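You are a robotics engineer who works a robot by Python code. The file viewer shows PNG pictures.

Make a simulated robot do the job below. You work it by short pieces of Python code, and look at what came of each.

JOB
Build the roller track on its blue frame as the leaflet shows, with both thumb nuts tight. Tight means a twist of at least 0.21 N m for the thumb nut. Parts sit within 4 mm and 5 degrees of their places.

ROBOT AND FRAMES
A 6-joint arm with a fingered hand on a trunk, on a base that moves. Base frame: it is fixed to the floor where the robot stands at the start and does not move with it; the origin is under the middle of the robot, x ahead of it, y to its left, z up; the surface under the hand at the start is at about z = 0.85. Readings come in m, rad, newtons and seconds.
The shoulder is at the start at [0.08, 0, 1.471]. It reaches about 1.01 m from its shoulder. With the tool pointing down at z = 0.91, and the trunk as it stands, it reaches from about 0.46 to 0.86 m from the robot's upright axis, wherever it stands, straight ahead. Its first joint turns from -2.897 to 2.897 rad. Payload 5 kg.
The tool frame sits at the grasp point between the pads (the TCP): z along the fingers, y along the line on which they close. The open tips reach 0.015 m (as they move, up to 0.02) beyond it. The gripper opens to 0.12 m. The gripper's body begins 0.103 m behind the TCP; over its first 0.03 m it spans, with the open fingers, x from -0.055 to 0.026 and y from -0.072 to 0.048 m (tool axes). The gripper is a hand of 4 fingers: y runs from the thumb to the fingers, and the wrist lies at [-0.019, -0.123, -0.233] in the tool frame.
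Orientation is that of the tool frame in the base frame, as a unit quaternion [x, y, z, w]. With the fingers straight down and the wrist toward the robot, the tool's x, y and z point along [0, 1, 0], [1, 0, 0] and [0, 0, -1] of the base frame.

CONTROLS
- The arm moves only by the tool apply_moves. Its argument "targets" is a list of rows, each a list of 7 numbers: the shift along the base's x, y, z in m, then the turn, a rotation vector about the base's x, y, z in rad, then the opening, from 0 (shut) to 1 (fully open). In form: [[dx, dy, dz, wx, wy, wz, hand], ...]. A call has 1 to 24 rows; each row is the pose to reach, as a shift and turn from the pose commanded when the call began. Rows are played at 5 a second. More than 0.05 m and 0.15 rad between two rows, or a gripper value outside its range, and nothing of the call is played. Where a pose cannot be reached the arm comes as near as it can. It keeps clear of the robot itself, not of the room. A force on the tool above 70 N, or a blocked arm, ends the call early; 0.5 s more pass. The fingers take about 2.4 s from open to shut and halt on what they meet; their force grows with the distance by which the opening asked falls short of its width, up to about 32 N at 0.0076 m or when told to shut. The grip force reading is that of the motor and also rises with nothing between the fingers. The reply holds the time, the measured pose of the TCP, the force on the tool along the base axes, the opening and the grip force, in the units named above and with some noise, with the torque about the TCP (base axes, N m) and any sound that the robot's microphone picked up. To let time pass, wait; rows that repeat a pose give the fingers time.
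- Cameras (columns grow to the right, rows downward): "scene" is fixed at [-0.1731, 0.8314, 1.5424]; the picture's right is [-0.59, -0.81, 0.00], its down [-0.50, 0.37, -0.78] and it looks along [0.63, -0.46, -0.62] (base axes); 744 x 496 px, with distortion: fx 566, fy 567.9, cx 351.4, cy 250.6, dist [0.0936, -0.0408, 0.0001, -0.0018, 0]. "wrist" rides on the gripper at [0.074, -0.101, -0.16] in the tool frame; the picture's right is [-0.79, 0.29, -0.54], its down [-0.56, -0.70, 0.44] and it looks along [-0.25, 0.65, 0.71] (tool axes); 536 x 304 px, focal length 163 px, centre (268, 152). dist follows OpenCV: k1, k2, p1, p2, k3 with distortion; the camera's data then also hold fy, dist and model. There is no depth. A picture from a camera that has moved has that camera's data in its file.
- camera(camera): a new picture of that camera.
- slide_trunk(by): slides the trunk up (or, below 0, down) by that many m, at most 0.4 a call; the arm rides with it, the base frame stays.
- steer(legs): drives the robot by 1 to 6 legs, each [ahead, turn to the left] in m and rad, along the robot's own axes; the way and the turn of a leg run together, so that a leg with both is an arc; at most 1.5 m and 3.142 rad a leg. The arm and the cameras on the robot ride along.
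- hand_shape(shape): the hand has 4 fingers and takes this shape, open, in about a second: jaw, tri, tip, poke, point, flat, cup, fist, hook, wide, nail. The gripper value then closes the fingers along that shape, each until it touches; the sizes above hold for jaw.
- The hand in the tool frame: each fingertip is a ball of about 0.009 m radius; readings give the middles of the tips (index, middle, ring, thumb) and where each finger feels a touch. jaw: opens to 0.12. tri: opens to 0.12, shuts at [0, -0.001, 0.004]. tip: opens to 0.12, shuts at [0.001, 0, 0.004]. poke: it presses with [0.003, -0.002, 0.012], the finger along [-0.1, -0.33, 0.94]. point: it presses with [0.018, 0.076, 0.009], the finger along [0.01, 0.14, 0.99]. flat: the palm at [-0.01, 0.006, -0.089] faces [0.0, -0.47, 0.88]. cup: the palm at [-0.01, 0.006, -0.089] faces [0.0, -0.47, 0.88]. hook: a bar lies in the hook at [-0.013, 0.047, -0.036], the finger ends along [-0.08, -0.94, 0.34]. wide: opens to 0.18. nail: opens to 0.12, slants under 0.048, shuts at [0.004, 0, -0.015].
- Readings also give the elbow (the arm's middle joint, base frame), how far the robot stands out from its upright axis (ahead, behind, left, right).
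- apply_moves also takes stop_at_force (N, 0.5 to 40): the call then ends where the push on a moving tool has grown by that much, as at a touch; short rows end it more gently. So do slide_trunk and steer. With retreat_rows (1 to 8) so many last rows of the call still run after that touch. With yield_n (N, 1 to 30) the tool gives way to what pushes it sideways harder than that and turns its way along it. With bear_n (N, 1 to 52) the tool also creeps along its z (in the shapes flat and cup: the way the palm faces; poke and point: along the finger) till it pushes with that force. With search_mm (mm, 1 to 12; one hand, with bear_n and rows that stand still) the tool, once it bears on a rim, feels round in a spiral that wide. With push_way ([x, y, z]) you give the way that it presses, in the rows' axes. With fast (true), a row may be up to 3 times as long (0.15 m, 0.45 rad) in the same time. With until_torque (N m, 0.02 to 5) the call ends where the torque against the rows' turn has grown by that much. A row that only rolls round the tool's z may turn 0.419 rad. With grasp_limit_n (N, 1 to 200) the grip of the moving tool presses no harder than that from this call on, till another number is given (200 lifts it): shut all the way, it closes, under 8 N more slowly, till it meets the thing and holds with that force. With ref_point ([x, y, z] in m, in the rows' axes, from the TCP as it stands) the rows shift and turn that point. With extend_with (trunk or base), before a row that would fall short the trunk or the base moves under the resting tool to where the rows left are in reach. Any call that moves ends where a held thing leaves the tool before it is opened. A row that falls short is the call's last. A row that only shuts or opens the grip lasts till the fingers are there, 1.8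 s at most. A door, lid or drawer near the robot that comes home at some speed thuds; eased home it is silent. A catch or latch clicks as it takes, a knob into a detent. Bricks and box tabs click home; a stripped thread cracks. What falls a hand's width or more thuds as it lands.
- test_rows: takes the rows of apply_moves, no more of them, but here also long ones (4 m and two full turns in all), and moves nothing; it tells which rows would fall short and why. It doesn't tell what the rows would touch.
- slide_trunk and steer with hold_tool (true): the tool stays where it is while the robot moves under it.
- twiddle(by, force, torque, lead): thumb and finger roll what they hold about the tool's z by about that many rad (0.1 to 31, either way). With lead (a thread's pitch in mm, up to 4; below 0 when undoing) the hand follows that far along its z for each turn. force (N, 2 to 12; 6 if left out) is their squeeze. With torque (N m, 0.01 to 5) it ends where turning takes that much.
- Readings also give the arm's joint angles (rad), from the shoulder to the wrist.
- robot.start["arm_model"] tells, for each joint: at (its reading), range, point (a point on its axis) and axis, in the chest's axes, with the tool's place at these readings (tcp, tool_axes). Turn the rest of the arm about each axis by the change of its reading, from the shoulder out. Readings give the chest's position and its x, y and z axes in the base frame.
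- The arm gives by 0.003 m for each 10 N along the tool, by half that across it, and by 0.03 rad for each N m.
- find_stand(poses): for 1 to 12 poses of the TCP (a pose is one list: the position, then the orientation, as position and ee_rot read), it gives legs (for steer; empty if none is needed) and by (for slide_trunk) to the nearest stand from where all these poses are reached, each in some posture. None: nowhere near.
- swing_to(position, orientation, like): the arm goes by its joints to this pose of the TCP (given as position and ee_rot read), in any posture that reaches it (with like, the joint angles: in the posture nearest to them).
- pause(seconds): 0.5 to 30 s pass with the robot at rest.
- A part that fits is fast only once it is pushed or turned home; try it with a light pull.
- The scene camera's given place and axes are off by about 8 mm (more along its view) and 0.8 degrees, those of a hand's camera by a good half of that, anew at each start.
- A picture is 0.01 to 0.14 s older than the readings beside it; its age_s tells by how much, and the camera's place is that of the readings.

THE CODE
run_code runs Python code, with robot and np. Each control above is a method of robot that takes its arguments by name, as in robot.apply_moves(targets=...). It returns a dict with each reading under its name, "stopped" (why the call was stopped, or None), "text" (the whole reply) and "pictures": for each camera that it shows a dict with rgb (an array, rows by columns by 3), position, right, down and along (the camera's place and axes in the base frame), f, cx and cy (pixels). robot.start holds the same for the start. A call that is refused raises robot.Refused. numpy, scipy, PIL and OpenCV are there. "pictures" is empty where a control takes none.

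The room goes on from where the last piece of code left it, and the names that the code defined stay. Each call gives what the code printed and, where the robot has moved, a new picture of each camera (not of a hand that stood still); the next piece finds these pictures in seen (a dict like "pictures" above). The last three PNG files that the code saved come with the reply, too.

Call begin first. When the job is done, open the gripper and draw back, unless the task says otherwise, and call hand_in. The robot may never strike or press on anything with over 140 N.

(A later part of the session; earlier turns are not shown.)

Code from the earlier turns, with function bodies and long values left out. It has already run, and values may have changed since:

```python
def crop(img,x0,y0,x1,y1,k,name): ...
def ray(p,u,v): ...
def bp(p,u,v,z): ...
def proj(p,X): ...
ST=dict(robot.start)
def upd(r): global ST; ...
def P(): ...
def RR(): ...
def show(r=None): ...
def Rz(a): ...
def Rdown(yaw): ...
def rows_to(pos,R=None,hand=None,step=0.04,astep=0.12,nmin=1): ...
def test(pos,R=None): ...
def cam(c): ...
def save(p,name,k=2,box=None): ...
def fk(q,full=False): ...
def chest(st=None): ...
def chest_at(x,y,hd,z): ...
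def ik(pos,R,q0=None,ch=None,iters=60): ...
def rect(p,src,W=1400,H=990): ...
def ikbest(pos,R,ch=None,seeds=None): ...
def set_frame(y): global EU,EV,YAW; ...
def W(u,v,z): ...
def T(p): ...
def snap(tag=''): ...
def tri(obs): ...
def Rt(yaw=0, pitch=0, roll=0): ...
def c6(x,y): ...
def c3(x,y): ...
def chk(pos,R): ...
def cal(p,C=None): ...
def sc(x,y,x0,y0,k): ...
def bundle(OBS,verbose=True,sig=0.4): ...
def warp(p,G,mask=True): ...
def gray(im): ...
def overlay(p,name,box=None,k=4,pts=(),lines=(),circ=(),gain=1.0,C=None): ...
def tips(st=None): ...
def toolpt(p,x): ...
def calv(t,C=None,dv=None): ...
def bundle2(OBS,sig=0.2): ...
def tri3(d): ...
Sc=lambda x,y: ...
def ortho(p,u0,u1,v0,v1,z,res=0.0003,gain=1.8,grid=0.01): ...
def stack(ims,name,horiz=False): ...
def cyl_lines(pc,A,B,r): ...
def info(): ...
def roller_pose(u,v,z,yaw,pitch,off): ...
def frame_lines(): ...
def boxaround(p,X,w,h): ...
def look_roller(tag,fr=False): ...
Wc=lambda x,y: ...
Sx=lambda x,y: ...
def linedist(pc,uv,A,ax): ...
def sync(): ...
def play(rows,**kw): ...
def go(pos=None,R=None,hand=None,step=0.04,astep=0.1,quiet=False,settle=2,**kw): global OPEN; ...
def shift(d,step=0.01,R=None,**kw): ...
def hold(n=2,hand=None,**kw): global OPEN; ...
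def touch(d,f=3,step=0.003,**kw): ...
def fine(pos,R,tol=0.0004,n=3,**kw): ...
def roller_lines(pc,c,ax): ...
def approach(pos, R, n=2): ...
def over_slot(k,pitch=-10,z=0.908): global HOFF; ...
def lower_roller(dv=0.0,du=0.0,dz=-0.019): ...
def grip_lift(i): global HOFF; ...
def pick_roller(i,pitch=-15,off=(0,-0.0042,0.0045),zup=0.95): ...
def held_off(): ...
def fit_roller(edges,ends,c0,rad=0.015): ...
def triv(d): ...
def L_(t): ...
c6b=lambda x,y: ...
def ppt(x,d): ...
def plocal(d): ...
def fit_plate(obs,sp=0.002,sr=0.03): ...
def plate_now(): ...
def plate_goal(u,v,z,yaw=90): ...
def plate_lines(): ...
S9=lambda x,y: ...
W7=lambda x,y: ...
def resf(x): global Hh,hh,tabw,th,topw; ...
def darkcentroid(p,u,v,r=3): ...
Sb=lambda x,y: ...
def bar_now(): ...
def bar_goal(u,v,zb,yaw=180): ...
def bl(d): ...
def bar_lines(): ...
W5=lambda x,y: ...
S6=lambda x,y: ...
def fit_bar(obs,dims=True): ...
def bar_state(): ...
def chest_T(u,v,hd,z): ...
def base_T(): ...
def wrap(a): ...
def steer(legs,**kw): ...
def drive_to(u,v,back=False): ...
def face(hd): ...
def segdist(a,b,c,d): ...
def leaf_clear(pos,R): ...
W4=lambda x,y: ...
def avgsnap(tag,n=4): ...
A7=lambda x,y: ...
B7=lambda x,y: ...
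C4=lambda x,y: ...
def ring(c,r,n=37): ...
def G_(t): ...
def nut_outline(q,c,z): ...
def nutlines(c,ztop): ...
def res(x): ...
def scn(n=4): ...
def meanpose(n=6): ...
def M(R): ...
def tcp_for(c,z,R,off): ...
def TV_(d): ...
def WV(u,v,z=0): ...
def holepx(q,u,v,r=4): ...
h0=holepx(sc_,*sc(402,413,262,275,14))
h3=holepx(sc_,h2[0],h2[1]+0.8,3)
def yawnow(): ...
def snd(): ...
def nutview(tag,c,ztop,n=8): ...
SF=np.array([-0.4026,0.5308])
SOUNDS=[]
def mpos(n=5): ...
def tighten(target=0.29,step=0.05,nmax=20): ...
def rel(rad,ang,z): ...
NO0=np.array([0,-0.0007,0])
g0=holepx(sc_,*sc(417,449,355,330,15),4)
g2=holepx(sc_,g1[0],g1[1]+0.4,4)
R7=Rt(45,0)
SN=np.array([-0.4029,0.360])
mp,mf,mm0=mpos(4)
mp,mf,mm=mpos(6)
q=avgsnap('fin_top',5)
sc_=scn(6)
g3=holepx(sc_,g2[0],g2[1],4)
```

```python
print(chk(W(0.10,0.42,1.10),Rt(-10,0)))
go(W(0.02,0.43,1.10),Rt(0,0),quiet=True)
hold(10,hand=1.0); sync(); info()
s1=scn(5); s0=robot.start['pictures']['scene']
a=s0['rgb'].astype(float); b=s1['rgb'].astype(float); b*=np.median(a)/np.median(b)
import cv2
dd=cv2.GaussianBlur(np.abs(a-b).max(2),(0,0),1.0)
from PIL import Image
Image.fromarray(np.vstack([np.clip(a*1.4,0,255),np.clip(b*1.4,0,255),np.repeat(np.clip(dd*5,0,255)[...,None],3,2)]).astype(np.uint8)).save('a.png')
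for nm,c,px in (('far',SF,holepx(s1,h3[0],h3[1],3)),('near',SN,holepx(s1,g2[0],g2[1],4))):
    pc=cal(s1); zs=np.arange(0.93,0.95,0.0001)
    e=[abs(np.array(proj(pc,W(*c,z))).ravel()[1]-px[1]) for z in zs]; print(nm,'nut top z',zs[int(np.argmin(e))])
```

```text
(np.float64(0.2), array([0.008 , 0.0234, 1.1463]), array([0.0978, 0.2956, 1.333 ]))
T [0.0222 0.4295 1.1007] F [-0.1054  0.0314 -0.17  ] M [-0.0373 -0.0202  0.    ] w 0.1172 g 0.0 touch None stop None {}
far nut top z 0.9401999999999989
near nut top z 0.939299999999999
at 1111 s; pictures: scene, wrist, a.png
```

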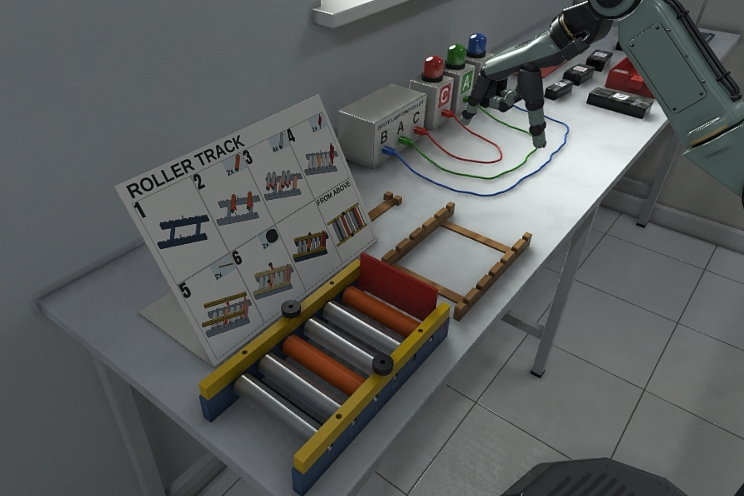

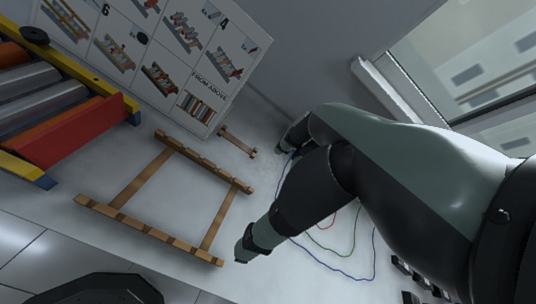

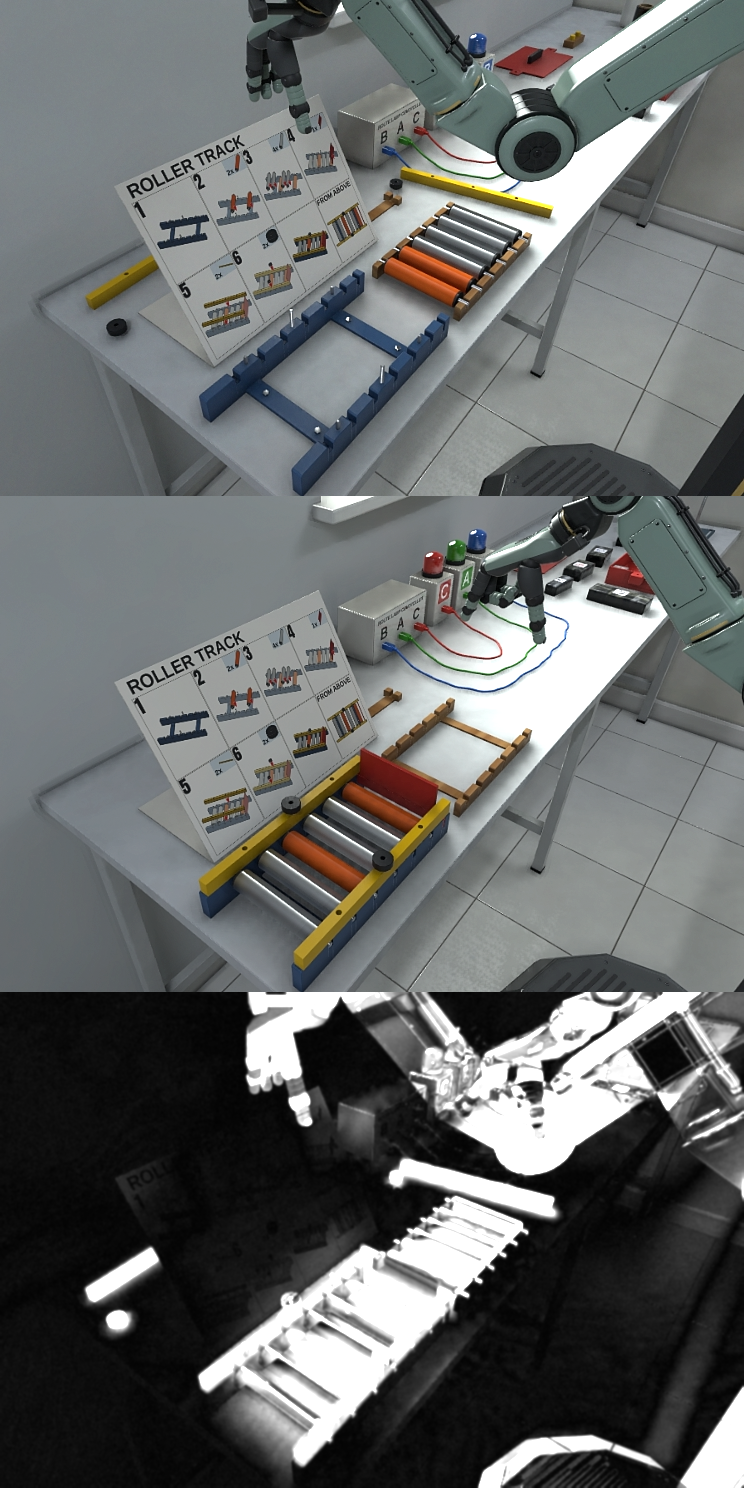

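Request:
hand_in()

```text
Handed in.
```

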